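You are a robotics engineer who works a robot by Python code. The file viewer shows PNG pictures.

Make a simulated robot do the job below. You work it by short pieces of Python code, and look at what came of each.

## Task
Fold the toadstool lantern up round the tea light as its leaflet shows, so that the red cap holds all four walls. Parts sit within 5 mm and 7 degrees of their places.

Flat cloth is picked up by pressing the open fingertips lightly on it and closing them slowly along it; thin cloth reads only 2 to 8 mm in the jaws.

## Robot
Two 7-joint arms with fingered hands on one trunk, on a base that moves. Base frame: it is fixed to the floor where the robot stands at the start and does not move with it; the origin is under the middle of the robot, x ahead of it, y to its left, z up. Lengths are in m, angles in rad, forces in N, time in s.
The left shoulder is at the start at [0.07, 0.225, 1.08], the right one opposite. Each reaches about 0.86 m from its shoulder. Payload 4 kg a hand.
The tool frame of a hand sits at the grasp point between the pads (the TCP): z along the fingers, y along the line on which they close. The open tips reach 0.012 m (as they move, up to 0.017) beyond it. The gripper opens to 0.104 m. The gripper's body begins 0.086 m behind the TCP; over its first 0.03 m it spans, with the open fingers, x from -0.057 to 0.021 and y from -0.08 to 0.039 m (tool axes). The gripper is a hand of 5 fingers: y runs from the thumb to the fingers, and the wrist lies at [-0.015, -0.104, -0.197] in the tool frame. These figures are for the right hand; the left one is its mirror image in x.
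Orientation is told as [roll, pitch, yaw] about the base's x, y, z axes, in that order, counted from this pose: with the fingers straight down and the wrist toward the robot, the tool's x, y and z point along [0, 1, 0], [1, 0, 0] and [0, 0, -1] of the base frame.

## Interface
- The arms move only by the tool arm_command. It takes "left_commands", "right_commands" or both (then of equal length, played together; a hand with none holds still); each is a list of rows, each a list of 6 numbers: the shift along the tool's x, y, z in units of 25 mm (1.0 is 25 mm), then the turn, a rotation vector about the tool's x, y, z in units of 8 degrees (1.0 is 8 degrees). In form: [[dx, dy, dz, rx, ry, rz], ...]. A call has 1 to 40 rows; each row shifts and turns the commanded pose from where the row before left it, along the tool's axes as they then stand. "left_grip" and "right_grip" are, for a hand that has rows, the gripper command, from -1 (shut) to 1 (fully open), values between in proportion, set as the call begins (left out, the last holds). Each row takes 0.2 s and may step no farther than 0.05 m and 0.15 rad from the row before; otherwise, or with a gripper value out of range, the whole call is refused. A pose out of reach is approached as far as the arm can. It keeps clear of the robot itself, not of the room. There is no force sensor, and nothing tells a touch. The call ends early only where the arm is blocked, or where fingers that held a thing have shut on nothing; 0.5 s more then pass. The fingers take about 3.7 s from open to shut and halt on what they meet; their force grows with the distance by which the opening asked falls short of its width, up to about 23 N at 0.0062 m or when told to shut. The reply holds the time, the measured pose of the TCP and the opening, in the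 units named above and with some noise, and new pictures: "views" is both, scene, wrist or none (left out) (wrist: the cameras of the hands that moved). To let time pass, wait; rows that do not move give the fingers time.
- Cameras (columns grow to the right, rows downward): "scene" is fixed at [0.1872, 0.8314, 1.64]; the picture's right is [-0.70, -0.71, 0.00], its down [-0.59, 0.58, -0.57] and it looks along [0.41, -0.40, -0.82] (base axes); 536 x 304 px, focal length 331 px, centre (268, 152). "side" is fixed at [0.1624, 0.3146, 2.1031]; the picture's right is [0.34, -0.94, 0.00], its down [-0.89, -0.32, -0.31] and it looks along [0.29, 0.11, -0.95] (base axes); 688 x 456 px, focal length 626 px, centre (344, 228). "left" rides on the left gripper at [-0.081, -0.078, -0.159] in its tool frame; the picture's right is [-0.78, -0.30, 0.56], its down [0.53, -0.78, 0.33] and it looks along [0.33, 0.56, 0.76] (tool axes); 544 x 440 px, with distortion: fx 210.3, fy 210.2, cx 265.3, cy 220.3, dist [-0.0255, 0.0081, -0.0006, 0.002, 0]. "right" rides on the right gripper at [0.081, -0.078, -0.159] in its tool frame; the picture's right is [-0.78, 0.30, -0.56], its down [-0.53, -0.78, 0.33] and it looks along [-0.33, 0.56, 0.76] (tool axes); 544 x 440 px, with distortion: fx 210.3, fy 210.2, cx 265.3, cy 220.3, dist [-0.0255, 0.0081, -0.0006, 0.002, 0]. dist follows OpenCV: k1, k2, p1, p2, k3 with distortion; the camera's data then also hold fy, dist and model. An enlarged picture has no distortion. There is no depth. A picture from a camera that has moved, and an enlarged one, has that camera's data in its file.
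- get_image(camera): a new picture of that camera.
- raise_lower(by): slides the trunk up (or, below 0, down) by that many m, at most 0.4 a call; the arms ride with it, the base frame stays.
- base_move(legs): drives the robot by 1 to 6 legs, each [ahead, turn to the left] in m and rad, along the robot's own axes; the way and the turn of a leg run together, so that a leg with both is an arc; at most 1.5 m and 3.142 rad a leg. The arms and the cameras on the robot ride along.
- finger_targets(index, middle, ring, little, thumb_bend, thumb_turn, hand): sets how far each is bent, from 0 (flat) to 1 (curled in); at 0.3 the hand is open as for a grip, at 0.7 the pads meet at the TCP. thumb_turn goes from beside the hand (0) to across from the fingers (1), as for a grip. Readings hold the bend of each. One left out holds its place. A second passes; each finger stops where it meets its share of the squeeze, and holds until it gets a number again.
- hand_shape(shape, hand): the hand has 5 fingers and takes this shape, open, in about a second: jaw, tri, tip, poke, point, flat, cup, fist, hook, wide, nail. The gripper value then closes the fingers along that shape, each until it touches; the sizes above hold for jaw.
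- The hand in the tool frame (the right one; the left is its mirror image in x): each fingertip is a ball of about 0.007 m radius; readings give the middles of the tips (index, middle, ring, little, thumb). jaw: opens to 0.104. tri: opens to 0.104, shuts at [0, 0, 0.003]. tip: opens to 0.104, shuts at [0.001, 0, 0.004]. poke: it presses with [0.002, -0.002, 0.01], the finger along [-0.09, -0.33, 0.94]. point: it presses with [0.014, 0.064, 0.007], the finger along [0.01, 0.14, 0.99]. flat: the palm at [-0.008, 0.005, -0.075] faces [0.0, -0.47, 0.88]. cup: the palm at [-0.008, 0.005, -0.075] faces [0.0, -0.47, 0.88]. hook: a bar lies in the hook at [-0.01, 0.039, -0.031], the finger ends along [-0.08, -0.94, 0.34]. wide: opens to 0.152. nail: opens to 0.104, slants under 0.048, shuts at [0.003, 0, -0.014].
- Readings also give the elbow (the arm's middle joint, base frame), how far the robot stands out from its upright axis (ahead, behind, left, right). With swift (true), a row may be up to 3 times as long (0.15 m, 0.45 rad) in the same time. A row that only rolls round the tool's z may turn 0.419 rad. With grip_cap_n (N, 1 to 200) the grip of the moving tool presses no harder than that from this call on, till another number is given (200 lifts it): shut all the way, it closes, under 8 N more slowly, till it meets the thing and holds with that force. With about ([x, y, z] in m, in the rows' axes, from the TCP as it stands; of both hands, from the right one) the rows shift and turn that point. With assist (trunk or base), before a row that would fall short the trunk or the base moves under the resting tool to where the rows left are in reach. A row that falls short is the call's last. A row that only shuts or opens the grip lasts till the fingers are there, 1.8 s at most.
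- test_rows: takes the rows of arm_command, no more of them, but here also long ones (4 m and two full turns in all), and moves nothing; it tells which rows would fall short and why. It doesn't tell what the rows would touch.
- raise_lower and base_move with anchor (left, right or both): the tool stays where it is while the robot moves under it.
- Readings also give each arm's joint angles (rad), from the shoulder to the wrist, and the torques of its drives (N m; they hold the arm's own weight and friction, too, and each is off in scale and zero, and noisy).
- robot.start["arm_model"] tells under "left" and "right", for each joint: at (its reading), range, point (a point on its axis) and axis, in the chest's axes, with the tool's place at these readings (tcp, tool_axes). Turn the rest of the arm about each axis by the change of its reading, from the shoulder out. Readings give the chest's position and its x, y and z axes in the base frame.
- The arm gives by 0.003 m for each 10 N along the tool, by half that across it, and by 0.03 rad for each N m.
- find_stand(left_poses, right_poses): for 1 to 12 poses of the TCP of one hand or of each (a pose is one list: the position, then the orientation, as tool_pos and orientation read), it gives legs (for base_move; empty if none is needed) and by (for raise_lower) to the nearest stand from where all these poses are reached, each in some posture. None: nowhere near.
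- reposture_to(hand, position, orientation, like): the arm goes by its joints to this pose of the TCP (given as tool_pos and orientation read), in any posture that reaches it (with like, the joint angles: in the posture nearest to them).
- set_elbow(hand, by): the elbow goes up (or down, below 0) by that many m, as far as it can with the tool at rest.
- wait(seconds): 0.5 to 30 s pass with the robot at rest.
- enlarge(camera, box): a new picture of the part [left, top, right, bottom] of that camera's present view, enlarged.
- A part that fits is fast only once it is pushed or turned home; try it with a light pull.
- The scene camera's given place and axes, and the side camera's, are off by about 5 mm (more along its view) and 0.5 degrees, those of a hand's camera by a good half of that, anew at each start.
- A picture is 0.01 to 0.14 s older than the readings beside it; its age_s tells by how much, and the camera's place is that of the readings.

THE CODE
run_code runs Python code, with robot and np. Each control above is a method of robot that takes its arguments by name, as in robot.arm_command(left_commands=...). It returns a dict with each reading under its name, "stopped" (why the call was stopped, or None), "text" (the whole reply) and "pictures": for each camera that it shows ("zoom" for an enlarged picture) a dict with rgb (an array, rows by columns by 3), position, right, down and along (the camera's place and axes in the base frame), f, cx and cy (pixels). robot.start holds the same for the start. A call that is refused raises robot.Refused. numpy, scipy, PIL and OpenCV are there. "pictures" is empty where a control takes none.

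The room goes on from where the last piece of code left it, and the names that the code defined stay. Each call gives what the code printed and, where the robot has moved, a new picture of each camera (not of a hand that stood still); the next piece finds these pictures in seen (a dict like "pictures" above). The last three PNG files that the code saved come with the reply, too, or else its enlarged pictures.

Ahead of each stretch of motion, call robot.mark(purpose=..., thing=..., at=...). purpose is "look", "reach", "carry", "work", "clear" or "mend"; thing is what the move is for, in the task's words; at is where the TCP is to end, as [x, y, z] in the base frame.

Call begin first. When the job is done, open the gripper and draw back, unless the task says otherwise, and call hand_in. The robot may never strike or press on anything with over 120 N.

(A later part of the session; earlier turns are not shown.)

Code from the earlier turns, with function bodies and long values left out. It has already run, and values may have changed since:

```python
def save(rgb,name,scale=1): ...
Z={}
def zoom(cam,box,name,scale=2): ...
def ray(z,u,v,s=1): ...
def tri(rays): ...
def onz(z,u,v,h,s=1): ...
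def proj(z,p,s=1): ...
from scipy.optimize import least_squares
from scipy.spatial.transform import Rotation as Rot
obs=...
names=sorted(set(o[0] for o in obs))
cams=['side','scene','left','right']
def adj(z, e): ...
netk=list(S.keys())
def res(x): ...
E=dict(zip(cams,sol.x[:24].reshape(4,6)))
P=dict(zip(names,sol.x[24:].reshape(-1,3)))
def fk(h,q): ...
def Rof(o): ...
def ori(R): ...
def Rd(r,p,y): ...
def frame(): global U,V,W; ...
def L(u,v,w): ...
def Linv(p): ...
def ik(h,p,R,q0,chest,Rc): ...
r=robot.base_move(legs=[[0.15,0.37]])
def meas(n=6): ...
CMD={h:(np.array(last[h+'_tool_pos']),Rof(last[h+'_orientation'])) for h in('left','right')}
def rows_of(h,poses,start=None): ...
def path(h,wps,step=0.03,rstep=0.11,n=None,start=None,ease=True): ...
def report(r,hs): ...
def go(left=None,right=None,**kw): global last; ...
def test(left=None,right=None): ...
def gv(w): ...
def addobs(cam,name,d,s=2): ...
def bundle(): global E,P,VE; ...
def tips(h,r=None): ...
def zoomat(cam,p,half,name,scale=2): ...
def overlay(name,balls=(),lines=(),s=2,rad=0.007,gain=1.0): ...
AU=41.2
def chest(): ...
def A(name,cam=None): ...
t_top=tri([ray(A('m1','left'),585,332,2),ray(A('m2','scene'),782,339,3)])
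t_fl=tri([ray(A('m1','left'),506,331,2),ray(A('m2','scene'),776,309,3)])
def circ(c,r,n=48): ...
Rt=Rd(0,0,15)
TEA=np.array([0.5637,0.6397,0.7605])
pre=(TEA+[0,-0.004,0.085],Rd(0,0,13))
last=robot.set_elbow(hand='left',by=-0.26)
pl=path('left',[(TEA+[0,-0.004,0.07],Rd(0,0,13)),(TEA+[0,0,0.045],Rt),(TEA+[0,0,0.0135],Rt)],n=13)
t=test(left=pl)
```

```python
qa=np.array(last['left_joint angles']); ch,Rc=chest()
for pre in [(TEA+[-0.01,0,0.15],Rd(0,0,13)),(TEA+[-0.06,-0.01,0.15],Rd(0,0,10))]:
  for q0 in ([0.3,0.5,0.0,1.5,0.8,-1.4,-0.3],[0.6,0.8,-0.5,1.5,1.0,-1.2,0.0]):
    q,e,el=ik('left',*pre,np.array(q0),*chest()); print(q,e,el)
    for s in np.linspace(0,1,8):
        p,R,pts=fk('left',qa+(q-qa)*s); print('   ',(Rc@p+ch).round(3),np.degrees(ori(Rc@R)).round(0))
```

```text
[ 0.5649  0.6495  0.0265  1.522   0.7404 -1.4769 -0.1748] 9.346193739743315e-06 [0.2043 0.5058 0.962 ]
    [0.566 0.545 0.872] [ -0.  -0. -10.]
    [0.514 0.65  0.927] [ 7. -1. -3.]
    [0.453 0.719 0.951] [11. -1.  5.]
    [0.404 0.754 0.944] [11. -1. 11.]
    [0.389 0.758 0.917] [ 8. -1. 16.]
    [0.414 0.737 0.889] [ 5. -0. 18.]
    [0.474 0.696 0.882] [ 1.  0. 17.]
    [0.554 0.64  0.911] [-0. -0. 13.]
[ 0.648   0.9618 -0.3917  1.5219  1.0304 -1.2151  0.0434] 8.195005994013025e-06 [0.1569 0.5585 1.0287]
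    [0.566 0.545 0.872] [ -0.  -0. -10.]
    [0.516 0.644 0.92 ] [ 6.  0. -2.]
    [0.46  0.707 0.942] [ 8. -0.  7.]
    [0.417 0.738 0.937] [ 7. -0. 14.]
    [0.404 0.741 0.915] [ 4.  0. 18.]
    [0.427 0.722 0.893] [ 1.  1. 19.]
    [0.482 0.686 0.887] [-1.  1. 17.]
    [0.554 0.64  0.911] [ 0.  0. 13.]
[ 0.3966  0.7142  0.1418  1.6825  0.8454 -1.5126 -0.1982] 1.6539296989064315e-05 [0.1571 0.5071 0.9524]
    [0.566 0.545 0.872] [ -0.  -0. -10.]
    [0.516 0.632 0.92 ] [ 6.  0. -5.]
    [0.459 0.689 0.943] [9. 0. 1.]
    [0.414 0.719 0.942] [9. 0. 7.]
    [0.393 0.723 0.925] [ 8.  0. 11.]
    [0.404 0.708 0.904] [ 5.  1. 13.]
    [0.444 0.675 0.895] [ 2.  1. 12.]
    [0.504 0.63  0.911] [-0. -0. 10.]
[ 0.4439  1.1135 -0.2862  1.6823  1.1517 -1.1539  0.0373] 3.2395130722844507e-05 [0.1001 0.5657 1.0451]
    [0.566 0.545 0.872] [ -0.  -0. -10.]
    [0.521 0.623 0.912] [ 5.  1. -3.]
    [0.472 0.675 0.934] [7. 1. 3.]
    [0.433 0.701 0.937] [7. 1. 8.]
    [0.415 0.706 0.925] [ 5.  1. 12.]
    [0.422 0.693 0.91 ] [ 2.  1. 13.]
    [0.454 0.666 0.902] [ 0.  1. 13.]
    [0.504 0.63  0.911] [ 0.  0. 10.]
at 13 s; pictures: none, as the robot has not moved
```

```python
pre=(TEA+[-0.04,-0.008,0.15],Rd(0,0,11))
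q,e,el=ik('left',*pre,np.array([0.5,0.6,-0.2,1.6,0.8,-1.4,-0.2]),*chest()); print(q,el)
last=robot.reposture_to(hand='left',position=list(map(float,pre[0])),orientation=list(map(float,ori(pre[1]))),like=list(map(float,q)))
CMD['left']=pre; report(last,['left'])
pl=path('left',[(TEA+[-0.002,0,0.06],Rt),(TEA+[0,0,0.014],Rt)],n=12)
t=test(left=pl)
if 'every row is in reach' in t and last['stopped'] is None and np.linalg.norm(np.array(last['left_tool_pos'])-pre[0])<0.003:
    go(left=pl,left_grip=gv(0.050))
    zoomat('left',last['left_tool_pos'],0.05,'o1'); overlay('o1',tips('left')[[0,1,4]],lines=[circ(TEA+[0,0,0.017],0.019)],gain=1.5)
```

```text
[ 0.4573  0.7832  0.0006  1.6275  0.8855 -1.4274 -0.1192] [0.1586 0.5233 0.972 ]
t 16.1 stopped None
left pos [0.5242 0.6313 0.909 ] ori [ 0.1  0.2 10.8] err mm [ 0.5 -0.4 -1.5] rot err [ 0.01  0.24 -0.17] w 0.0
  q [0.463, 0.792, -0.014, 1.623, 0.894, -1.422, -0.115] tq [12.73, 10.47, 4.03, 5.76, -0.05, 0.63, 0.05] elbow [0.1577, 0.5225, 0.9746]
  tips [[-0.0073, 0.0036, 0.0035], [0.0097, 0.0033, 0.0035], [0.0248, -0.0058, -0.0611], [0.0369, -0.0072, -0.0658], [-0.0005, -0.0059, 0.0021]] bend [0.71, 0.71, 0.99, 1.0, 0.7, 1.0]
  index/thumb in lantern frame [192.  355.5 145. ] [187.3 366.2 146.4]
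12 rows: every row is in reach
left fingertips at the last pose, as now bent (base frame): [[0.569, 0.633, 0.77], [0.564, 0.649, 0.77], [0.551, 0.662, 0.835], [0.547, 0.674, 0.84], [0.558, 0.638, 0.771]]
t 18.8 stopped None
left pos [0.5636 0.64   0.7744] ori [-0.1  0.1 15.2] err mm [-0.1  0.3 -0.1] rot err [-0.09  0.1   0.18] w 0.0498
  q [0.438, 0.63, -0.12, 1.318, 0.738, -1.098, -0.178] tq [13.08, 8.68, 3.46, 7.61, -0.13, 0.57, 0.09] elbow [0.1827, 0.489, 0.9392]
  tips [[-0.0093, 0.0324, 0.0044], [0.0091, 0.0324, 0.0035], [0.0253, -0.0074, -0.0555], [0.0363, -0.0077, -0.0619], [0.0002, -0.0323, 0.0031]] bend [0.51, 0.51, 0.95, 0.96, 0.51, 1.0]
  index/thumb in lantern frame [253.  321.7   9.4] [199.1 358.6  10.9]
["left joints allow a turn about the tool's z of: [1.222, -2.269]"]
at 19 s; pictures: scene, left, side, o1.png
```

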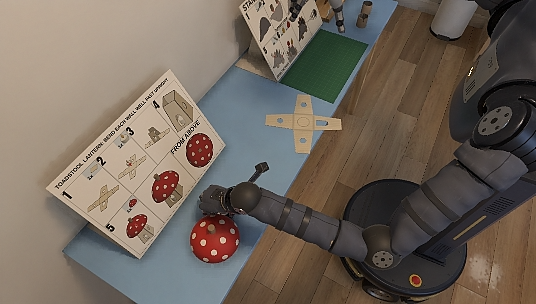

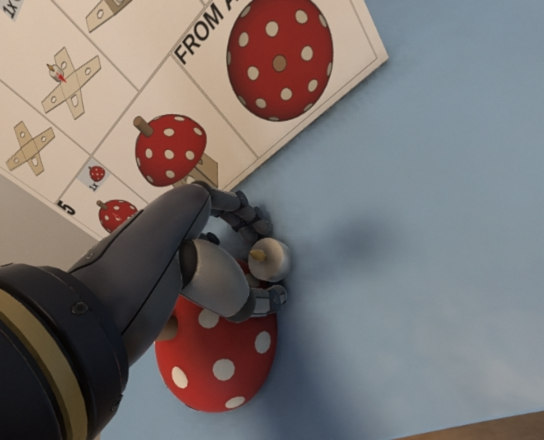

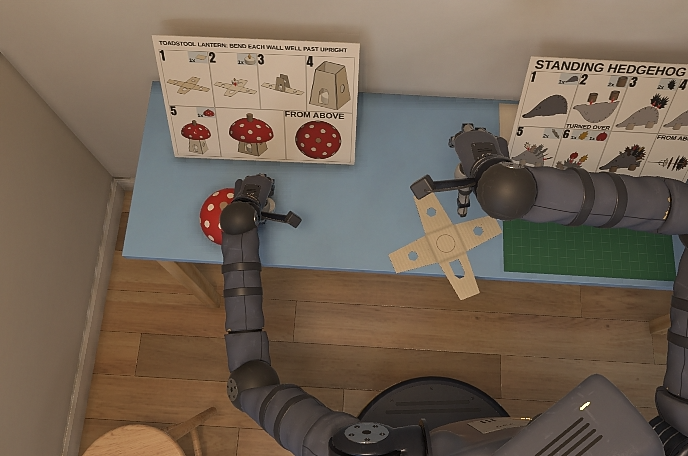

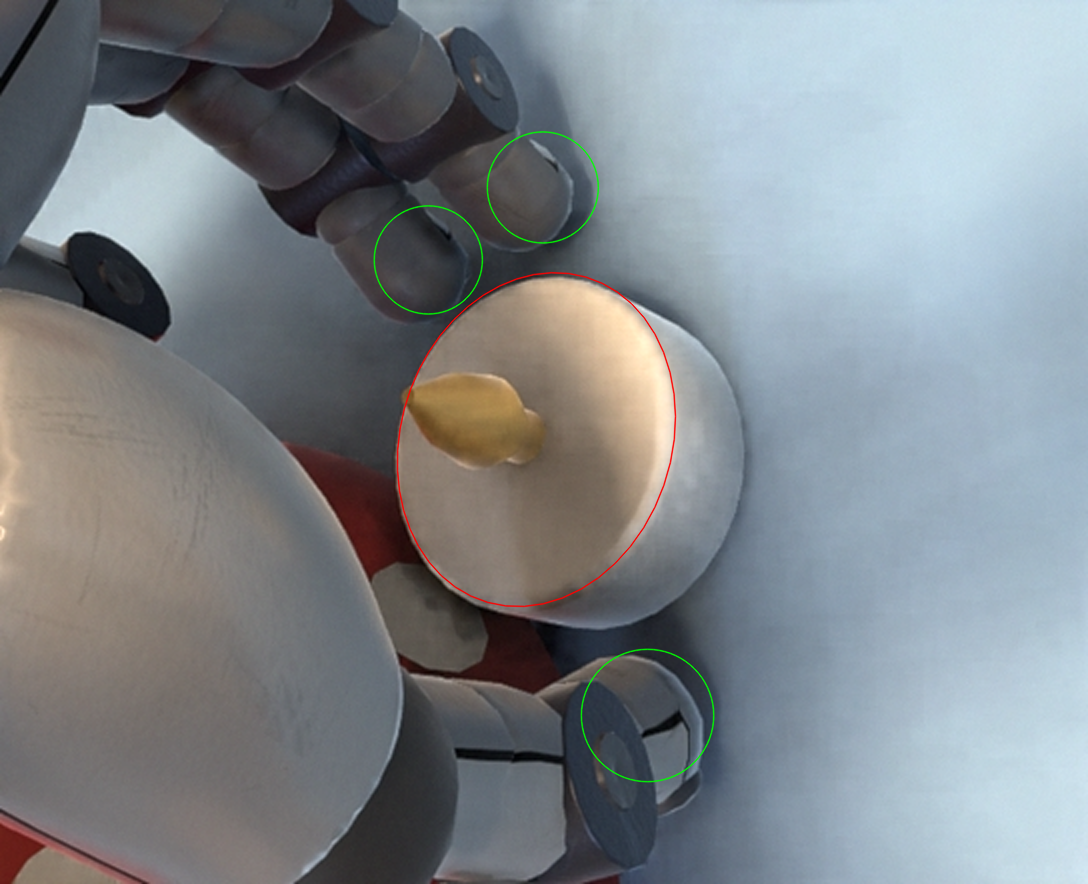

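```python
Z['left_tea6']=Z['o1']
def cam_in_tool(z,r,h):
    R=Rof(r[h+'_orientation']); p=np.array(r[h+'_tool_pos'])
    return R.T@(z['position']-p), R.T@np.array([z['right'],z['down'],z['along']]).T
print(cam_in_tool(Z['o1'],last,'left')); print(cam_in_tool(robot.start['pictures']['left'],robot.start,'left'))
CT={h:cam_in_tool(robot.start['pictures'][h],robot.start,h) for h in('left','right')}
def T(name,h):
    z=dict(Z[name]); z['position']=CT[h][0]; z['right'],z['down'],z['along']=CT[h][1].T; return adj(z,E[h])
for nm,ix,mi,te in (('left_tea4',(518,166),(411,237),(518,446)),('left_tea5',(562,258),None,(521,454)),('left_tea6',(522,199),(415,269),(536,442))):
    z=T(nm,'left'); print(nm,Z[nm]['f'],Z[nm]['cx'],Z[nm]['cy'],onz(z,*ix,0.0039,2)*1000,mi and onz(z,*mi,0.0035,2)*1000,onz(z,*te,-0.003,2)*1000)
```

```text
(array([-0.0812, -0.0793, -0.1586]), array([[-0.7754,  0.5358,  0.3342],
       [-0.2958, -0.7758,  0.5575],
       [ 0.5579,  0.3333,  0.7601]]))
(array([-0.0808, -0.0791, -0.1584]), array([[-0.7778,  0.5325,  0.3337],
       [-0.2951, -0.7783,  0.5543],
       [ 0.5549,  0.3327,  0.7625]]))
left_tea4 828.6 268.0 66.5 [-6.5333 35.4745  3.9   ] [11.3756 35.3912  3.5   ] [ 2.2721 -1.9383 -3.    ]
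left_tea5 834.6 269.9 65.3 [-7.3156 20.4076  3.9   ] None [ 2.6758 -2.7666 -3.    ]
left_tea6 834.6 266.0 69.5 [-6.3283 31.346   3.9   ] [11.215  31.2814  3.5   ] [-0.9043 -2.0574 -3.    ]
at 19 s; pictures: none, as the robot has not moved
```

```python
def T0(name,h):
    z=dict(Z[name]); z['position']=CT[h][0]; z['right'],z['down'],z['along']=CT[h][1].T; return z
# nominal camera-in-tool from several samples
sm=[cam_in_tool(Z['left_tea6'],last,'left'),cam_in_tool(robot.start['pictures']['left'],robot.start,'left'),cam_in_tool(Z['left_cap2'],r,'left')]
sr=[cam_in_tool(robot.start['pictures']['right'],robot.start,'right'),cam_in_tool(Z['right_net2'],r,'right'),cam_in_tool(robot.get_image(camera='right')['pictures']['right'],last,'right')]
for a in sm+sr: print(a[0],a[1][:,2],a[1][:,0])
Mx=np.diag([-1,1,1.])
al=sm+[(Mx@a[0],Mx@a[1]@Mx) for a in sr]
pm=np.mean([a[0] for a in al],0); Rm=Rot.from_matrix([a[1] for a in al]).mean().as_matrix()
CT={'left':(pm,Rm),'right':(Mx@pm,Mx@Rm@Mx)}; print(CT['left'])
known=[('left',T0('left_tea4','left'),(518,166),[-0.0086,0.036,0.0039]),('left',T0('left_tea4','left'),(411,237),[0.0089,0.0362,0.0034]),
('left',T0('left_tea6','left'),(522,199),[-0.0093,0.0324,0.0044]),('left',T0('left_tea6','left'),(415,269),[0.0091,0.0324,0.0035]),
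('left',T0('left_tea5','left'),(562,258),[-0.0095,0.0205,0.0032]),
('right',T0('o2','right'),(601,165),[0.0064,0.058,0.0035]),('right',T0('o2','right'),(668,213),[-0.0111,0.0586,0.0038]),('right',T0('o2','right'),(744,256),[-0.0278,0.0585,0.0003])]
addobs('left','left_tea4',{'tea':(518,446),'flame':(389,395)}); addobs('right','o3',{'tea':(673,611),'flame':(648,544)})
addobs('left','m3',{'tea2':(541,429),'flame2':(359,422)}); addobs('scene','m2',{'tea2':(782,339),'flame2':(776,309)},3); addobs('left','left_tea6',{'tea2':(536,442),'flame2':(407,396)})
names+=['tea2','flame2']; P['tea2']=t_top[0]; P['flame2']=t_fl[0]
def bundle():
    global E,P,VE
    views=sorted(set((c,tuple(z['position'])) for k,c,z,uv,s in obs if c in('left','right')))
    nv=len(views); npt=len(names)
    def res(x):
        E=dict(zip(cams,x[:24].reshape(4,6))); P=dict(zip(names,x[24:24+3*npt].reshape(-1,3))); VE=dict(zip(views,x[24+3*npt:].reshape(-1,6)))
        r=[]; cache={}
        for k,c,z,uv,s in obs:
            if id(z) not in cache: cache[id(z)]=adj(z,E[c]+VE.get((c,tuple(z['position'])),0))
            r+=list((np.array(proj(cache[id(z)],P[k],s))-uv)/(6 if k.startswith('tea') and c in('left','right') else 1.5))
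        for c,z,uv,p in known: r+=list((np.array(proj(adj(z,E[c]),np.array(p),2))-uv)/6)
        for c in cams:
            f=1 if c in('side','scene') else 0.6
            r+=list(E[c][:3]/(np.array([.003,.003,.005])*f))+list(E[c][3:]/(0.005*f))
        for v in views: r+=list(VE[v][:3]/0.0006)+list(VE[v][3:]/0.0015)
        zs=np.array([P[k][2] for k in netk]); r+=list((zs-zs.mean())/0.0002)
        r+=[(P['tea'][2]-P['tea2'][2])/0.0002,(P['flame'][2]-P['flame2'][2])/0.0002]
        if ZNET: r+=[(zs.mean()-ZNET)/0.0004]
        return np.array(r)
    s=least_squares(res,np.r_[np.concatenate([E[c] for c in cams]),np.concatenate([P[k] for k in names]),np.zeros(6*nv)],x_scale=0.001,loss='soft_l1')
    x=s.x; E=dict(zip(cams,x[:24].reshape(4,6))); P=dict(zip(names,x[24:24+3*npt].reshape(-1,3))); VE=dict(zip(views,x[24+3*npt:].reshape(-1,6)))
    print(s.cost,np.sqrt(np.diag(np.linalg.inv(s.jac.T@s.jac)))[24:27]); print(E)
    for k in ('c','tea','flame','tea2','flame2','knob'): print(k,P[k])
    for a,b in [('bl','br'),('rb','rf'),('dr','dl'),('lf','lb')]:
        v=(P[a]+P[b])/2-P['c']; print(a,round(np.linalg.norm(v),4),round(np.degrees(np.arctan2(v[1],v[0])),2))
ZNET=None; bundle()
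z=T('left_tea6','left'); hz=last['left_tool_pos'][2]-P['flame2'][2]; print('flame in tool',onz(z,407,396,hz,2), onz(T('left_tea5','left'),391,402,hz+0.0005,2))
```

```text
[-0.0812 -0.0793 -0.1586] [0.3342 0.5575 0.7601] [-0.7754 -0.2958  0.5579]
[-0.0808 -0.0791 -0.1584] [0.3337 0.5543 0.7625] [-0.7778 -0.2951  0.5549]
[-0.0819 -0.0785 -0.1581] [0.3338 0.5562 0.761 ] [-0.777  -0.2947  0.5561]
[ 0.0812 -0.0796 -0.16  ] [-0.3349  0.5565  0.7603] [-0.7755  0.2955 -0.558 ]
[ 0.0828 -0.0776 -0.1615] [-0.3331  0.5541  0.7629] [-0.7779  0.2958 -0.5544]
[ 0.0826 -0.0784 -0.1599] [-0.3344  0.556   0.761 ] [-0.7752  0.2968 -0.5576]
(array([-0.0817, -0.0787, -0.1594]), array([[-0.7765,  0.5343,  0.334 ],
       [-0.2956, -0.777 ,  0.5557],
       [ 0.5565,  0.3328,  0.7613]]))
32.22081190057307 [0.0014 0.0007 0.0019]
{'side': array([ 0.0005,  0.0002, -0.0037, -0.0013,  0.0044,  0.0014]), 'scene': array([ 0.0014, -0.0016, -0.0027, -0.0036,  0.0025, -0.001 ]), 'left': array([ 0.003 , -0.0002, -0.0003,  0.0004, -0.0016, -0.0025]), 'right': array([ 0.0012,  0.0003,  0.0039,  0.    , -0.0005,  0.0005])}
c [0.619  0.2297 0.7621]
tea [0.5647 0.5455 0.7768]
flame [0.565  0.5456 0.7992]
tea2 [0.5629 0.6377 0.7768]
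flame2 [0.5636 0.6382 0.7993]
knob [0.5129 0.709  0.8399]
bl 0.13 41.08
rb 0.13 -48.67
dr 0.1296 -138.77
lf 0.1298 131.11
flame in tool [-0.002  -0.0002 -0.0249] [ 0.0016  0.0002 -0.0244]
at 19 s; pictures: none, as the robot has not moved
```

```python
CEN=np.array([0.619,0.2297,0.7605]); frame()
ready=(L(-135,-5,80),Rd(0,-18,AU))
q,e,el=ik('right',*ready,np.array([0,0.7,-0.8,2.1,0.2,-0.9,0.6]),*chest()); print(q,e,el)
robot.mark(purpose="reach",thing="door wall of the lantern",at=list(map(float,ready[0])))
last=robot.reposture_to(hand='right',position=list(map(float,ready[0])),orientation=list(map(float,ori(ready[1]))),like=list(map(float,q)))
CMD['right']=ready; report(last,['right','left'])
pg=CMD['left'][0]+Rt@np.array([-0.002,0,0.0006])
Rp=Rd(0,0,AU-90)
carry=path('left',[(pg+[0.002,-0.004,0.03],Rt),((pg+L(0,0,15))/2+[0,0,0.055],Rd(0,0,-17)),(L(0,0,32),Rp)],start=(pg,Rt),step=0.035)
test(left=[(pg,Rt)]+carry)
```

```text
[ 0.0514  0.419  -0.8542  2.3783 -0.2381 -1.2904  0.6446] 3.670764165794581e-05 [ 0.3642 -0.2587  0.8664]
t 23.2 stopped None
right pos [0.5212 0.138  0.8404] ori [ -0.1 -17.7  41.3] err mm [ 0.5  1.  -0.1] rot err [-0.24  0.19  0.04] w 0.1038
  q [0.037, 0.4, -0.833, 2.377, -0.232, -1.292, 0.613] tq [6.58, -2.81, 2.06, 4.72, -0.5, 0.87, -0.01] elbow [0.3569, -0.2543, 0.8597]
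  tips [[0.0064, 0.058, 0.0035], [-0.0111, 0.0586, 0.0038], [-0.0278, 0.0585, 0.0003], [-0.0432, 0.0569, -0.0191], [-0.0005, -0.0592, 0.0016]] bend [0.3, 0.3, 0.3, 0.3, 0.3, 0.97]
  index/thumb in lantern frame [-77.7   1.9  94.2] [-189.9   -5.1   60.4]
left pos [0.5631 0.6396 0.7741] ori [ 0.1  0.  15.2] err mm [-0.6 -0.1 -0.4] rot err [0.06 0.01 0.18] w 0.0498
  q [0.435, 0.63, -0.119, 1.321, 0.737, -1.098, -0.176] tq [12.74, 8.13, 2.85, 7.4, -0.03, 0.58, 0.04] elbow [0.1822, 0.4889, 0.9352]
  tips [[-0.0093, 0.0324, 0.0044], [0.0091, 0.0324, 0.0035], [0.0253, -0.0074, -0.0555], [0.0363, -0.0077, -0.0619], [0.0002, -0.0323, 0.0031]] bend [0.51, 0.51, 0.95, 0.96, 0.51, 1.0]
  index/thumb in lantern frame [253.  322.7   9.2] [199.  359.6  10.5]
17 rows: every row is in reach
left fingertips at the last pose, as now bent (base frame): [[0.633, 0.2, 0.788], [0.647, 0.211, 0.788], [0.633, 0.251, 0.847], [0.641, 0.259, 0.854], [0.597, 0.254, 0.789]]
at 23 s; pictures: scene, right, side
```

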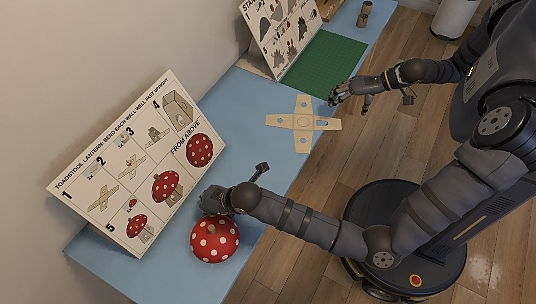

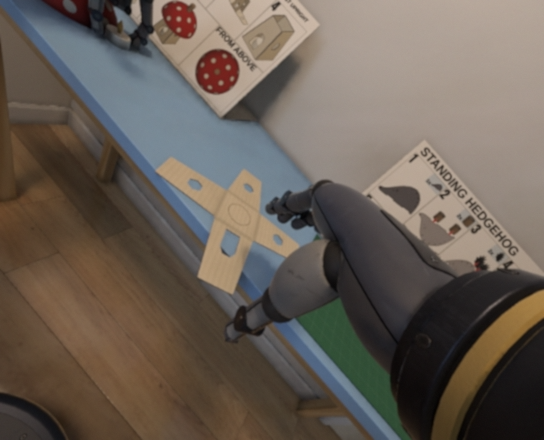

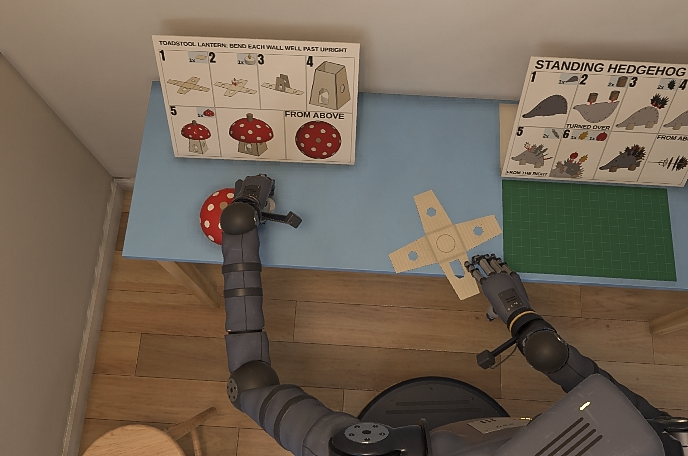

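```python
zoomat('right',L(0,0,0),0.10,'right_net3')
robot.mark(purpose="mend",thing="tea light",at=list(map(float,pg)))
go(left=[(pg,Rt)]*3,left_grip=gv(0.0335))
zoomat('left',last['left_tool_pos'],0.05,'o1'); overlay('o1',tips('left')[[0,1,4]],gain=1.5)
zoomat('right',last['left_tool_pos'],0.05,'o2'); overlay('o2',gain=1.5)
```

```text
t 24.3 stopped None
left pos [0.5626 0.638  0.7741] ori [ 0.1  0.  15.2] err mm [-1.6  0.2  0.2] rot err [0.06 0.01 0.18] w 0.0363
  q [0.433, 0.628, -0.12, 1.326, 0.733, -1.098, -0.171] tq [13.54, 8.7, 2.73, 7.0, -0.06, 0.5, 0.07] elbow [0.1863, 0.4882, 0.9325]
  tips [[-0.0084, 0.0243, 0.0041], [0.0095, 0.0235, 0.0034], [0.0253, -0.0074, -0.0555], [0.0363, -0.0077, -0.0619], [0.0006, -0.0248, 0.0034]] bend [0.57, 0.57, 0.95, 0.96, 0.56, 1.0]
  index/thumb in lantern frame [244.7 326.2   9.5] [204.5 355.8  10.2]
["left joints allow a turn about the tool's z of: [1.222, -2.269]"]
at 24 s; pictures: scene, left, side, right_net3.png, o1.png, o2.png
```

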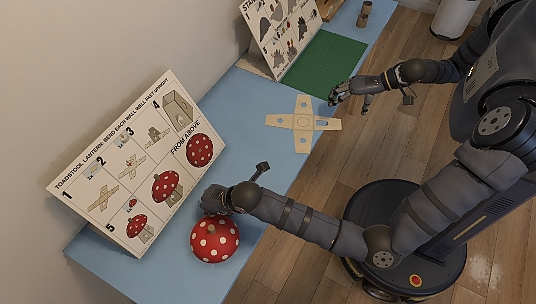

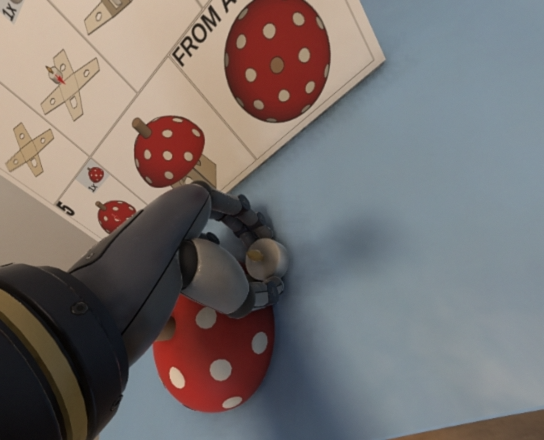

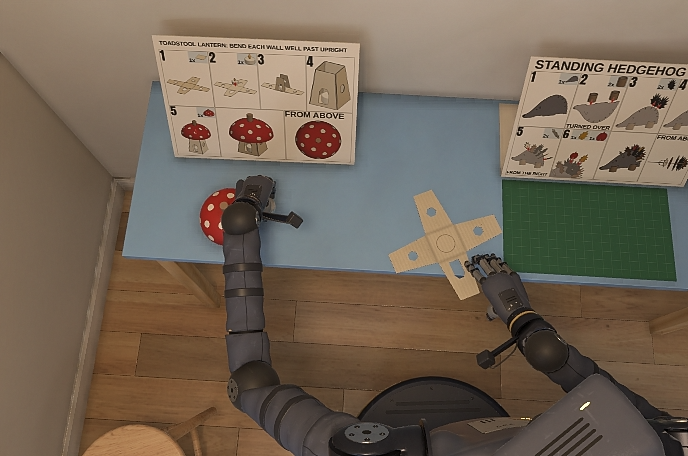

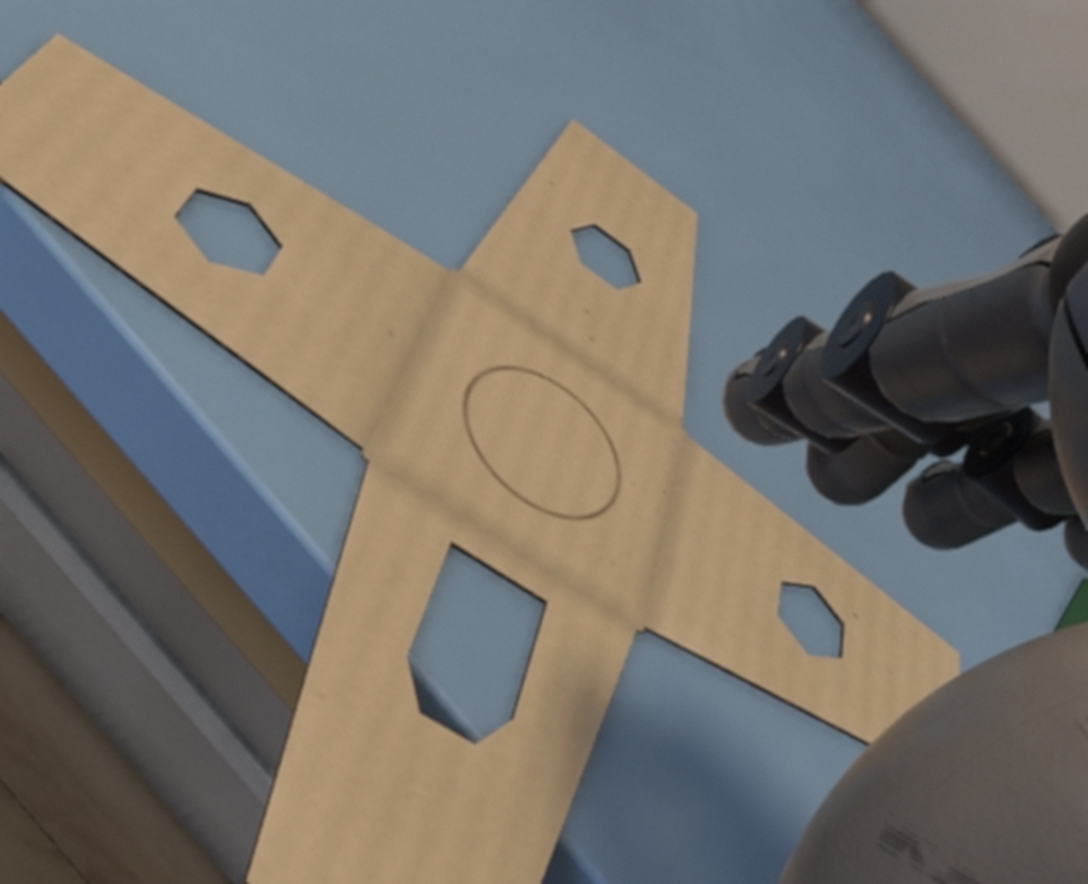

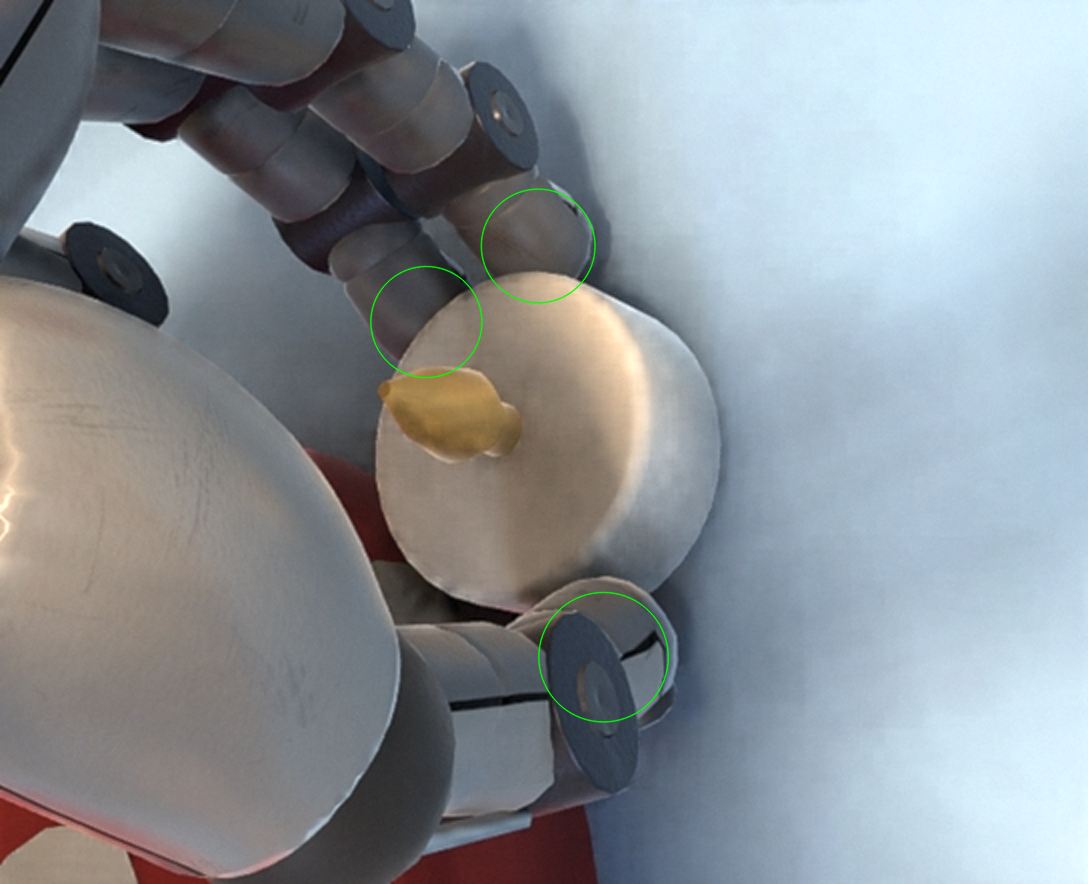

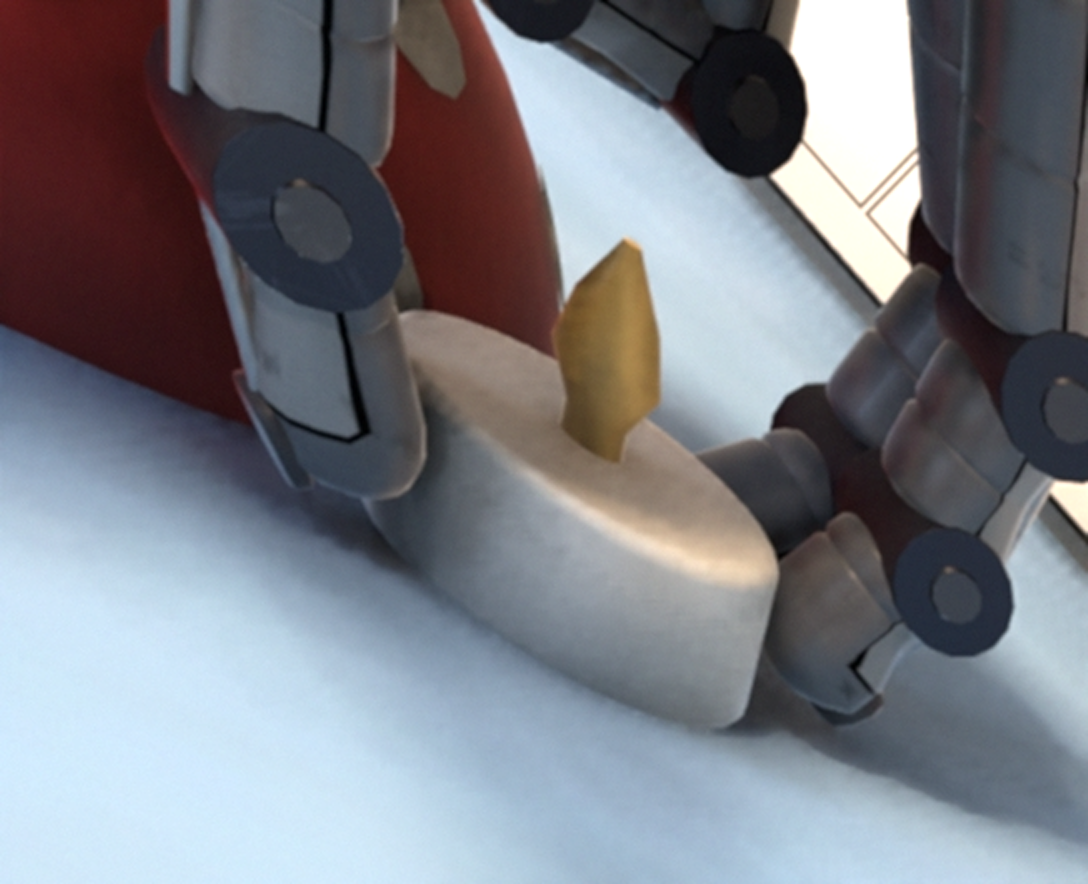

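```python
Z['left_tea7']=Z['o1']
robot.mark(purpose="carry",thing="tea light",at=list(map(float,L(0,0,15))))
go(left=path('left',[(pg+[0.001,-0.003,0.010],Rt),(pg+[0.006,-0.035,0.022],Rd(0,0,10))],n=5))
zoomat('left',last['left_tool_pos'],0.05,'o1'); overlay('o1',tips('left')[[0,1,4]],gain=1.5)
zoomat('right',last['left_tool_pos'],0.05,'o2'); overlay('o2',gain=1.5)
print([(Z[n]['f'],Z[n]['cx'],Z[n]['cy']) for n in('left_tea7','o1')])
```

```text
t 25.8 stopped None
left pos [0.5709 0.6024 0.795 ] ori [ 0.   0.2 10.1] err mm [ 0.7 -0.4 -0.9] rot err [-0.04  0.23  0.14] w 0.0327
  q [0.435, 0.628, -0.148, 1.433, 0.752, -1.173, -0.166] tq [14.13, 7.75, 3.46, 6.75, -0.06, 0.52, 0.02] elbow [0.1863, 0.4882, 0.9325]
  tips [[-0.0089, 0.0231, 0.0044], [0.0087, 0.0222, 0.0037], [0.0253, -0.0057, -0.0614], [0.0369, -0.0069, -0.0655], [0.0006, -0.0248, 0.0034]] bend [0.58, 0.58, 0.99, 1.0, 0.57, 1.0]
  index/thumb in lantern frame [224.5 292.6  30. ] [188.4 325.4  31.2]
["left joints allow a turn about the tool's z of: [1.396, -2.618]"]
[(834.6, 266.0, 65.3), (837.5, 263.7, 68.9)]
at 26 s; pictures: scene, left, side, o1.png, o2.png
```

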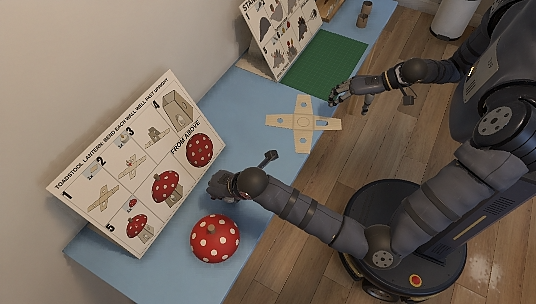

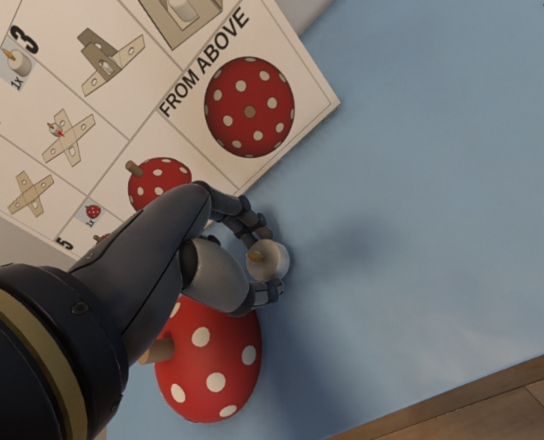

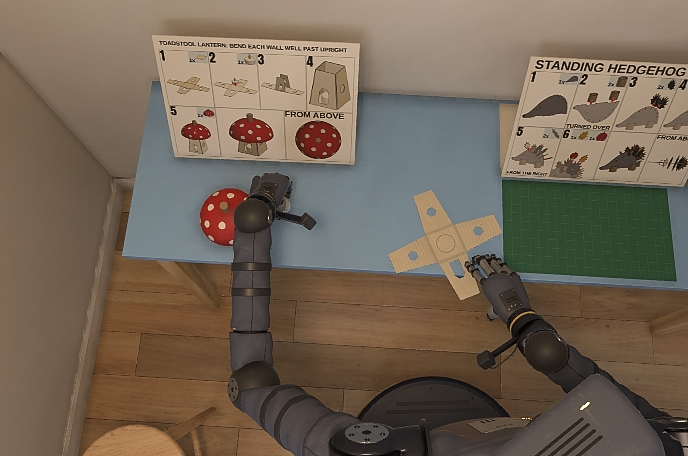

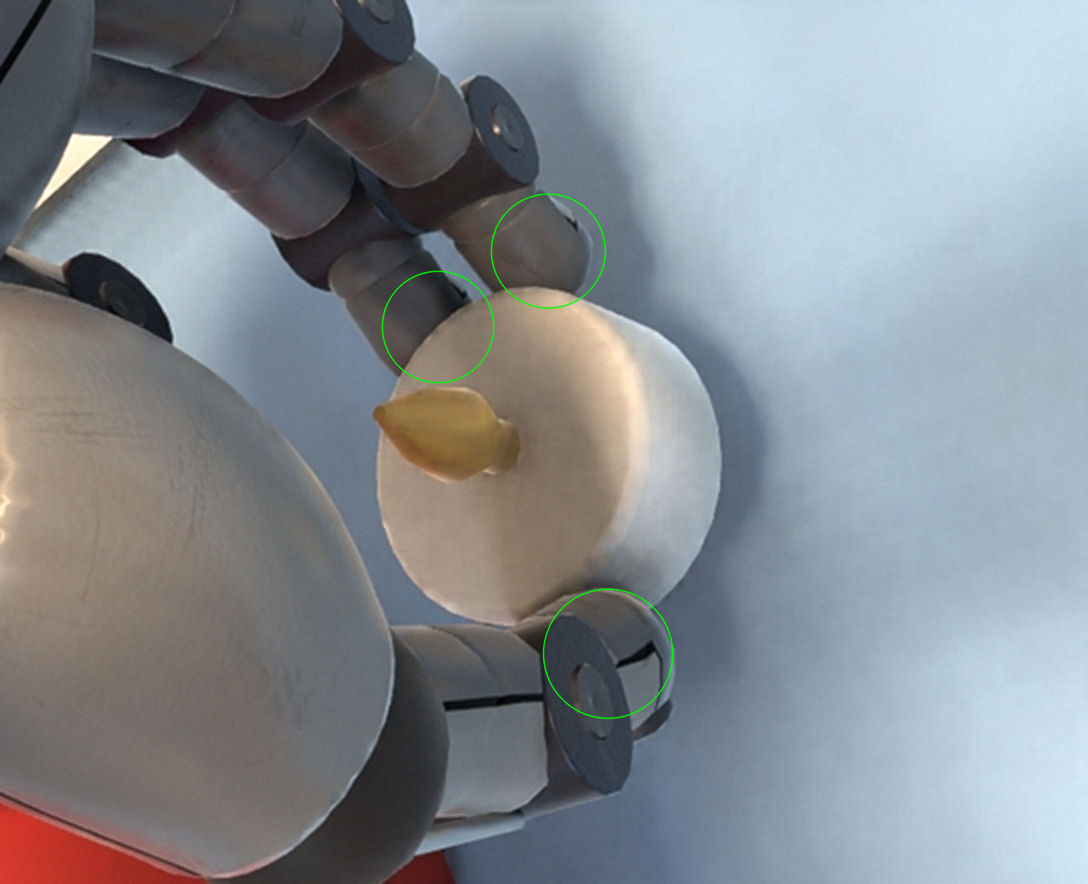

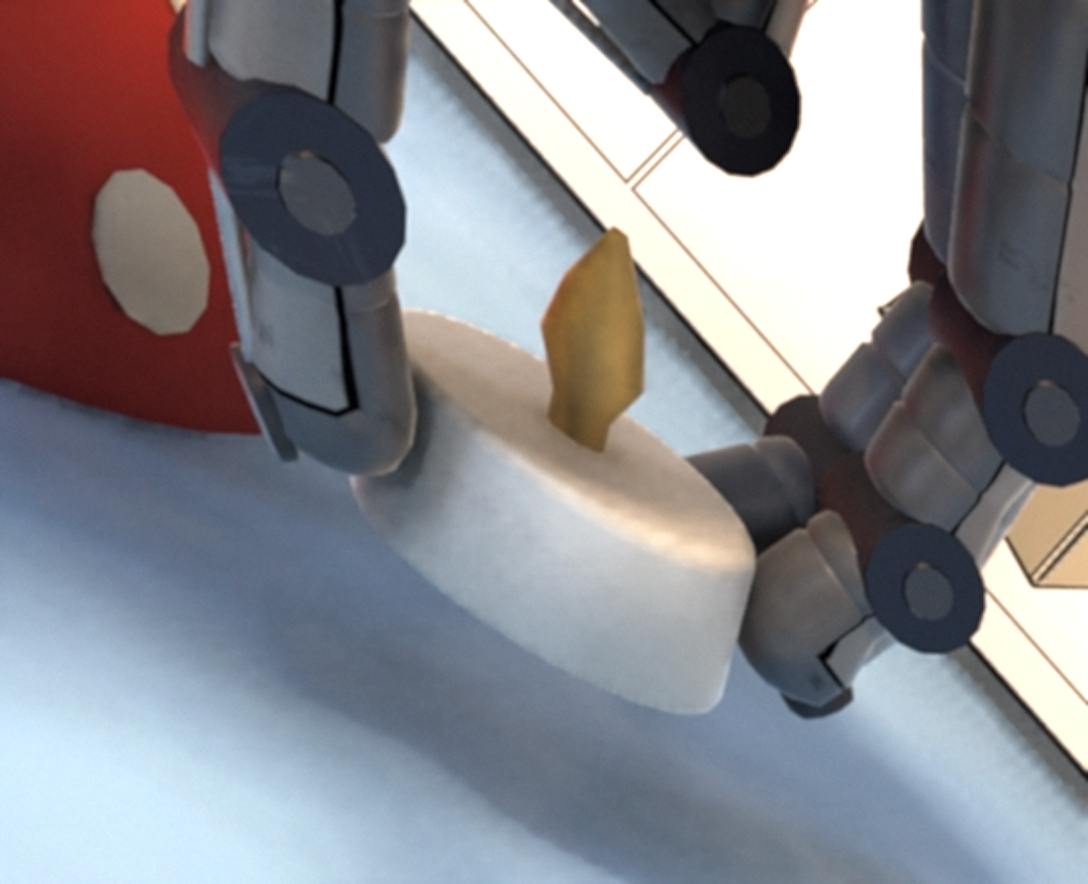

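```python
Z['left_tea8']=Z['o1']
p0=CMD['left'][0]
pl=path('left',[((p0+L(-1,0,35))/2,Rd(0,0,-20)),(L(-1,-0.5,24),Rp)],step=0.038)
go(left=pl)
zoomat('left',last['left_tool_pos'],0.05,'o1'); overlay('o1',tips('left')[[0,1,4]],lines=[circ(L(0,0,1.5),0.0208)],gain=1.5)
zoomat('right',last['left_tool_pos'],0.05,'o2'); overlay('o2',lines=[circ(L(0,0,1.5),0.0208)],gain=1.5)
```

```text
t 28.6 stopped None
left pos [0.62   0.2274 0.7844] ori [  0.1   0.  -49.1] err mm [ 1.4 -1.3 -0.1] rot err [ 0.08 -0.09 -0.3 ] w 0.0313
  q [0.541, 0.257, -0.651, 1.599, 0.867, -1.319, -0.548] tq [13.53, -0.4, 2.6, 7.0, 0.31, 0.41, -0.03] elbow [0.2711, 0.3932, 0.9063]
  tips [[-0.0089, 0.0231, 0.0044], [0.0087, 0.0222, 0.0037], [0.025, -0.0067, -0.0573], [0.0371, -0.0085, -0.0629], [-0.0006, -0.0269, 0.0028]] bend [0.57, 0.58, 0.96, 0.97, 0.58, 1.0]
  index/thumb in lantern frame [ -9.8 -25.4  19.5] [-1.2 24.5 21.1]
["left joints allow a turn about the tool's z of: [2.618, -1.396]"]
at 29 s; pictures: scene, left, side, o1.png, o2.png
```

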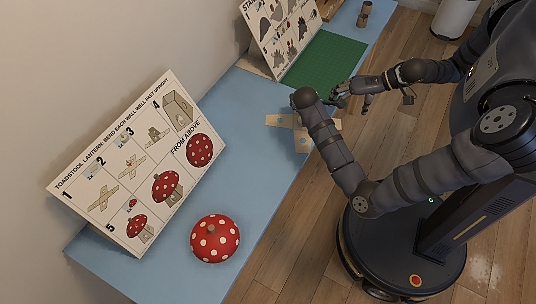

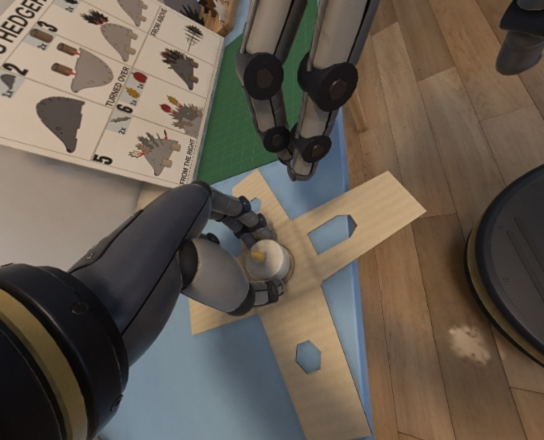

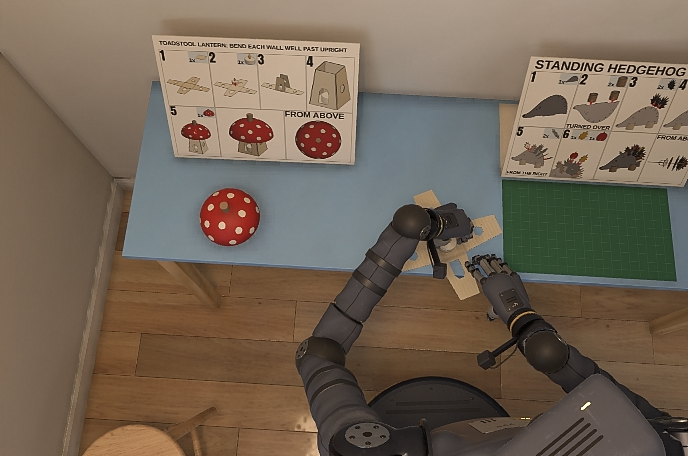

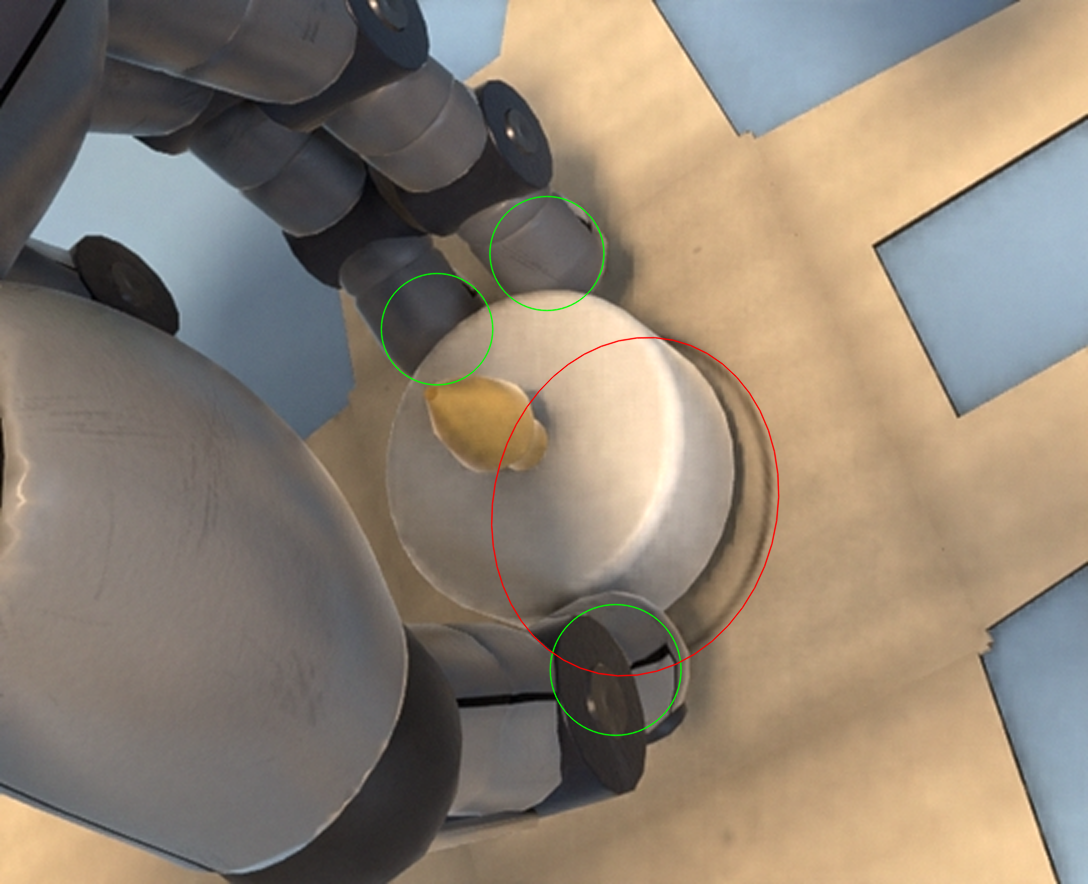

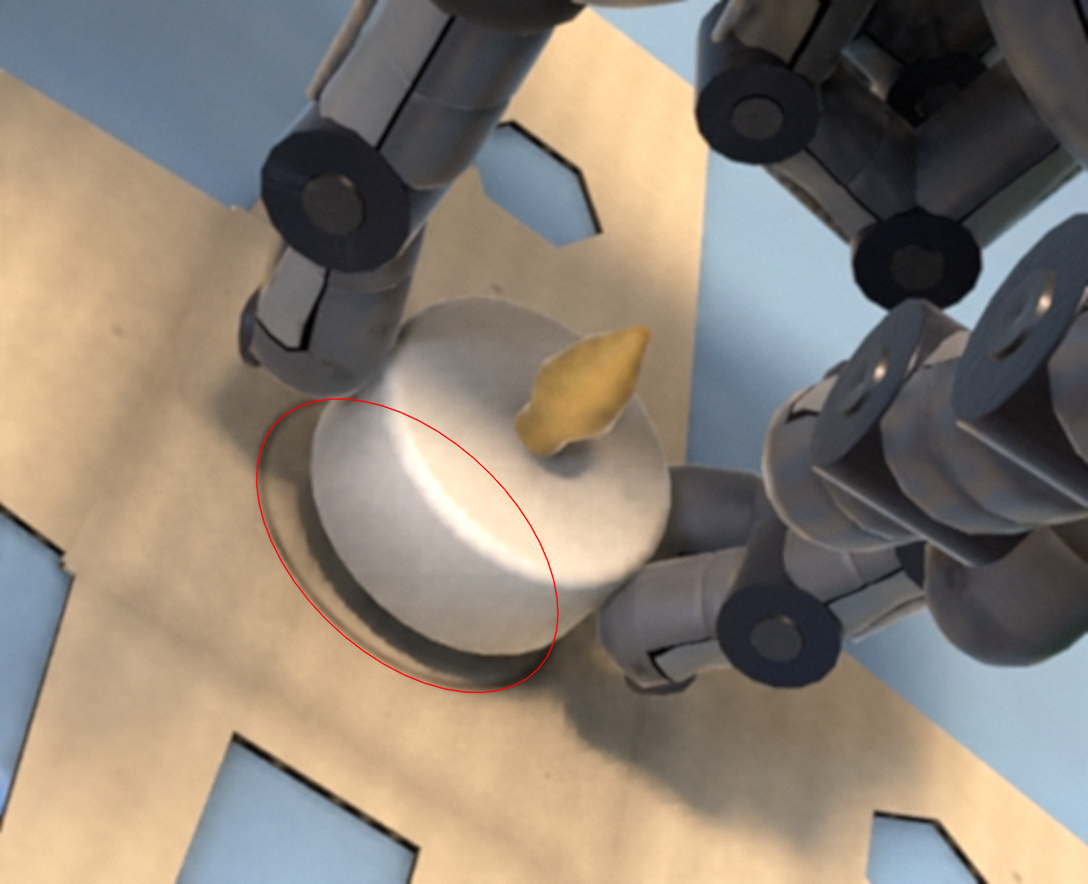

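```python
a=tri([ray(A('o1'),535,456,2),ray(A('o2'),532,442,2)]); b=tri([ray(A('o1'),431,394,2),ray(A('o2'),645,331,2)])
c1=tri([ray(A('o1'),748,132,2),ray(A('right_net3'),640,630,2)]); c2=tri([ray(A('o1'),988,646,2),ray(A('o2'),61,562,2)])
ax=(b[0]-a[0])/np.linalg.norm(b[0]-a[0])
print(Linv(a[0]),a[1],Linv(b[0]),b[1],Linv(a[0]-0.016*ax),np.degrees(np.arccos(ax[2])))
print(Linv(c1[0]),c1[1],Linv(c2[0]),c2[1]); print({k:Linv(P[k]).round(1) for k in netk})
print('sill',Linv(tri([ray(A('o1'),874,244,2),ray(A('o2'),420,846,2)])[0]),Linv(tri([ray(A('o1'),958,417,2),ray(A('o2'),234,731,2)])[0]))
Z['left_net4']=Z['o1']; Z['right_net4']=Z['o2']
```

```text
[-1.5615 -1.081  23.9851] [0.5, 0.5] [-5.0464 -0.9232 47.2142] [0.1, 0.1] [ 0.8122 -1.1884  8.1625] 8.540608630553804
[-34.3231 -34.779    0.6975] [1.0, 1.0] [-33.7844  34.9532   0.6648] [0.3, 0.3]
{'bl': array([129.8,  22.7,   1.6]), 'br': array([130.1, -23.2,   1.6]), 'rb': array([  23.1, -130. ,    1.6]), 'rf': array([ -22.6, -129.9,    1.6]), 'dr': array([-129.6,  -22.9,    1.6]), 'dl': array([-129.7,   22.8,    1.6]), 'BL': array([34.8, 34.2,  1.5]), 'BR': array([ 34.6, -34.3,   1.7]), 'FR': array([-34.3, -34.7,   1.6]), 'FL': array([-34.2,  34.5,   1.5]), 'c': array([-0. ,  0. ,  1.6]), 'lf': array([-22.6, 129.8,   1.6]), 'lb': array([ 23. , 129.9,   1.5])}
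sill [-42.6383 -11.822    1.9978] [-42.1598  11.577    1.3494]
at 29 s; pictures: none, as the robot has not moved
```

```python
go(left=path('left',[(L(-0.6,0.7,17.7),Rp)],n=3))
robot.mark(purpose="clear",thing="tea light",at=list(map(float,L(-0.6,0.7,17.7))))
go(left=[CMD['left']],left_grip=gv(0.050))
zoomat('left',last['left_tool_pos'],0.05,'o1'); overlay('o1',lines=[circ(L(0,0,1.5),0.019),circ(L(0,0,17.5),0.019)],gain=1.5)
zoomat('right',last['left_tool_pos'],0.05,'o2'); overlay('o2',lines=[circ(L(0,0,1.5),0.019),circ(L(0,0,17.5),0.019)],gain=1.5)
```

```text
t 29.6 stopped None
left pos [0.6181 0.2294 0.7774] ori [  0.   -0.2 -48.9] err mm [ 0.  -0.4 -0.8] rot err [-0.13 -0.11 -0.13] w 0.0312
  q [0.534, 0.262, -0.649, 1.588, 0.871, -1.307, -0.56] tq [14.26, -0.41, 2.25, 6.82, 0.17, 0.52, -0.03] elbow [0.2692, 0.3969, 0.8992]
  tips [[-0.0089, 0.0231, 0.0044], [0.0087, 0.0222, 0.0037], [0.025, -0.0067, -0.0573], [0.0371, -0.0085, -0.0629], [-0.0006, -0.0269, 0.0028]] bend [0.57, 0.58, 0.96, 0.97, 0.58, 1.0]
  index/thumb in lantern frame [ -9.8 -22.7  12.6] [-1.4 27.3 14. ]
["left joints allow a turn about the tool's z of: [2.618, -1.396]"]
t 30.9 stopped None
left pos [0.6183 0.2294 0.7772] ori [  0.   -0.2 -48.9] err mm [ 0.2 -0.4 -1. ] rot err [-0.13 -0.11 -0.13] w 0.0495
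  q [0.534, 0.262, -0.649, 1.587, 0.871, -1.306, -0.562] tq [13.87, -0.25, 2.56, 7.22, 0.17, 0.47, 0.06] elbow [0.2692, 0.3969, 0.8992]
  tips [[-0.0095, 0.0319, 0.0038], [0.0094, 0.0319, 0.0039], [0.0245, -0.0073, -0.0567], [0.037, -0.0081, -0.0626], [-0.0003, -0.0328, 0.0033]] bend [0.5, 0.51, 0.95, 0.96, 0.52, 1.0]
  index/thumb in lantern frame [-10.3 -31.7  13. ] [-0.9 33.  13.3]
["left joints allow a turn about the tool's z of: [2.618, -1.396]"]
at 31 s; pictures: scene, left, side, o1.png, o2.png
```

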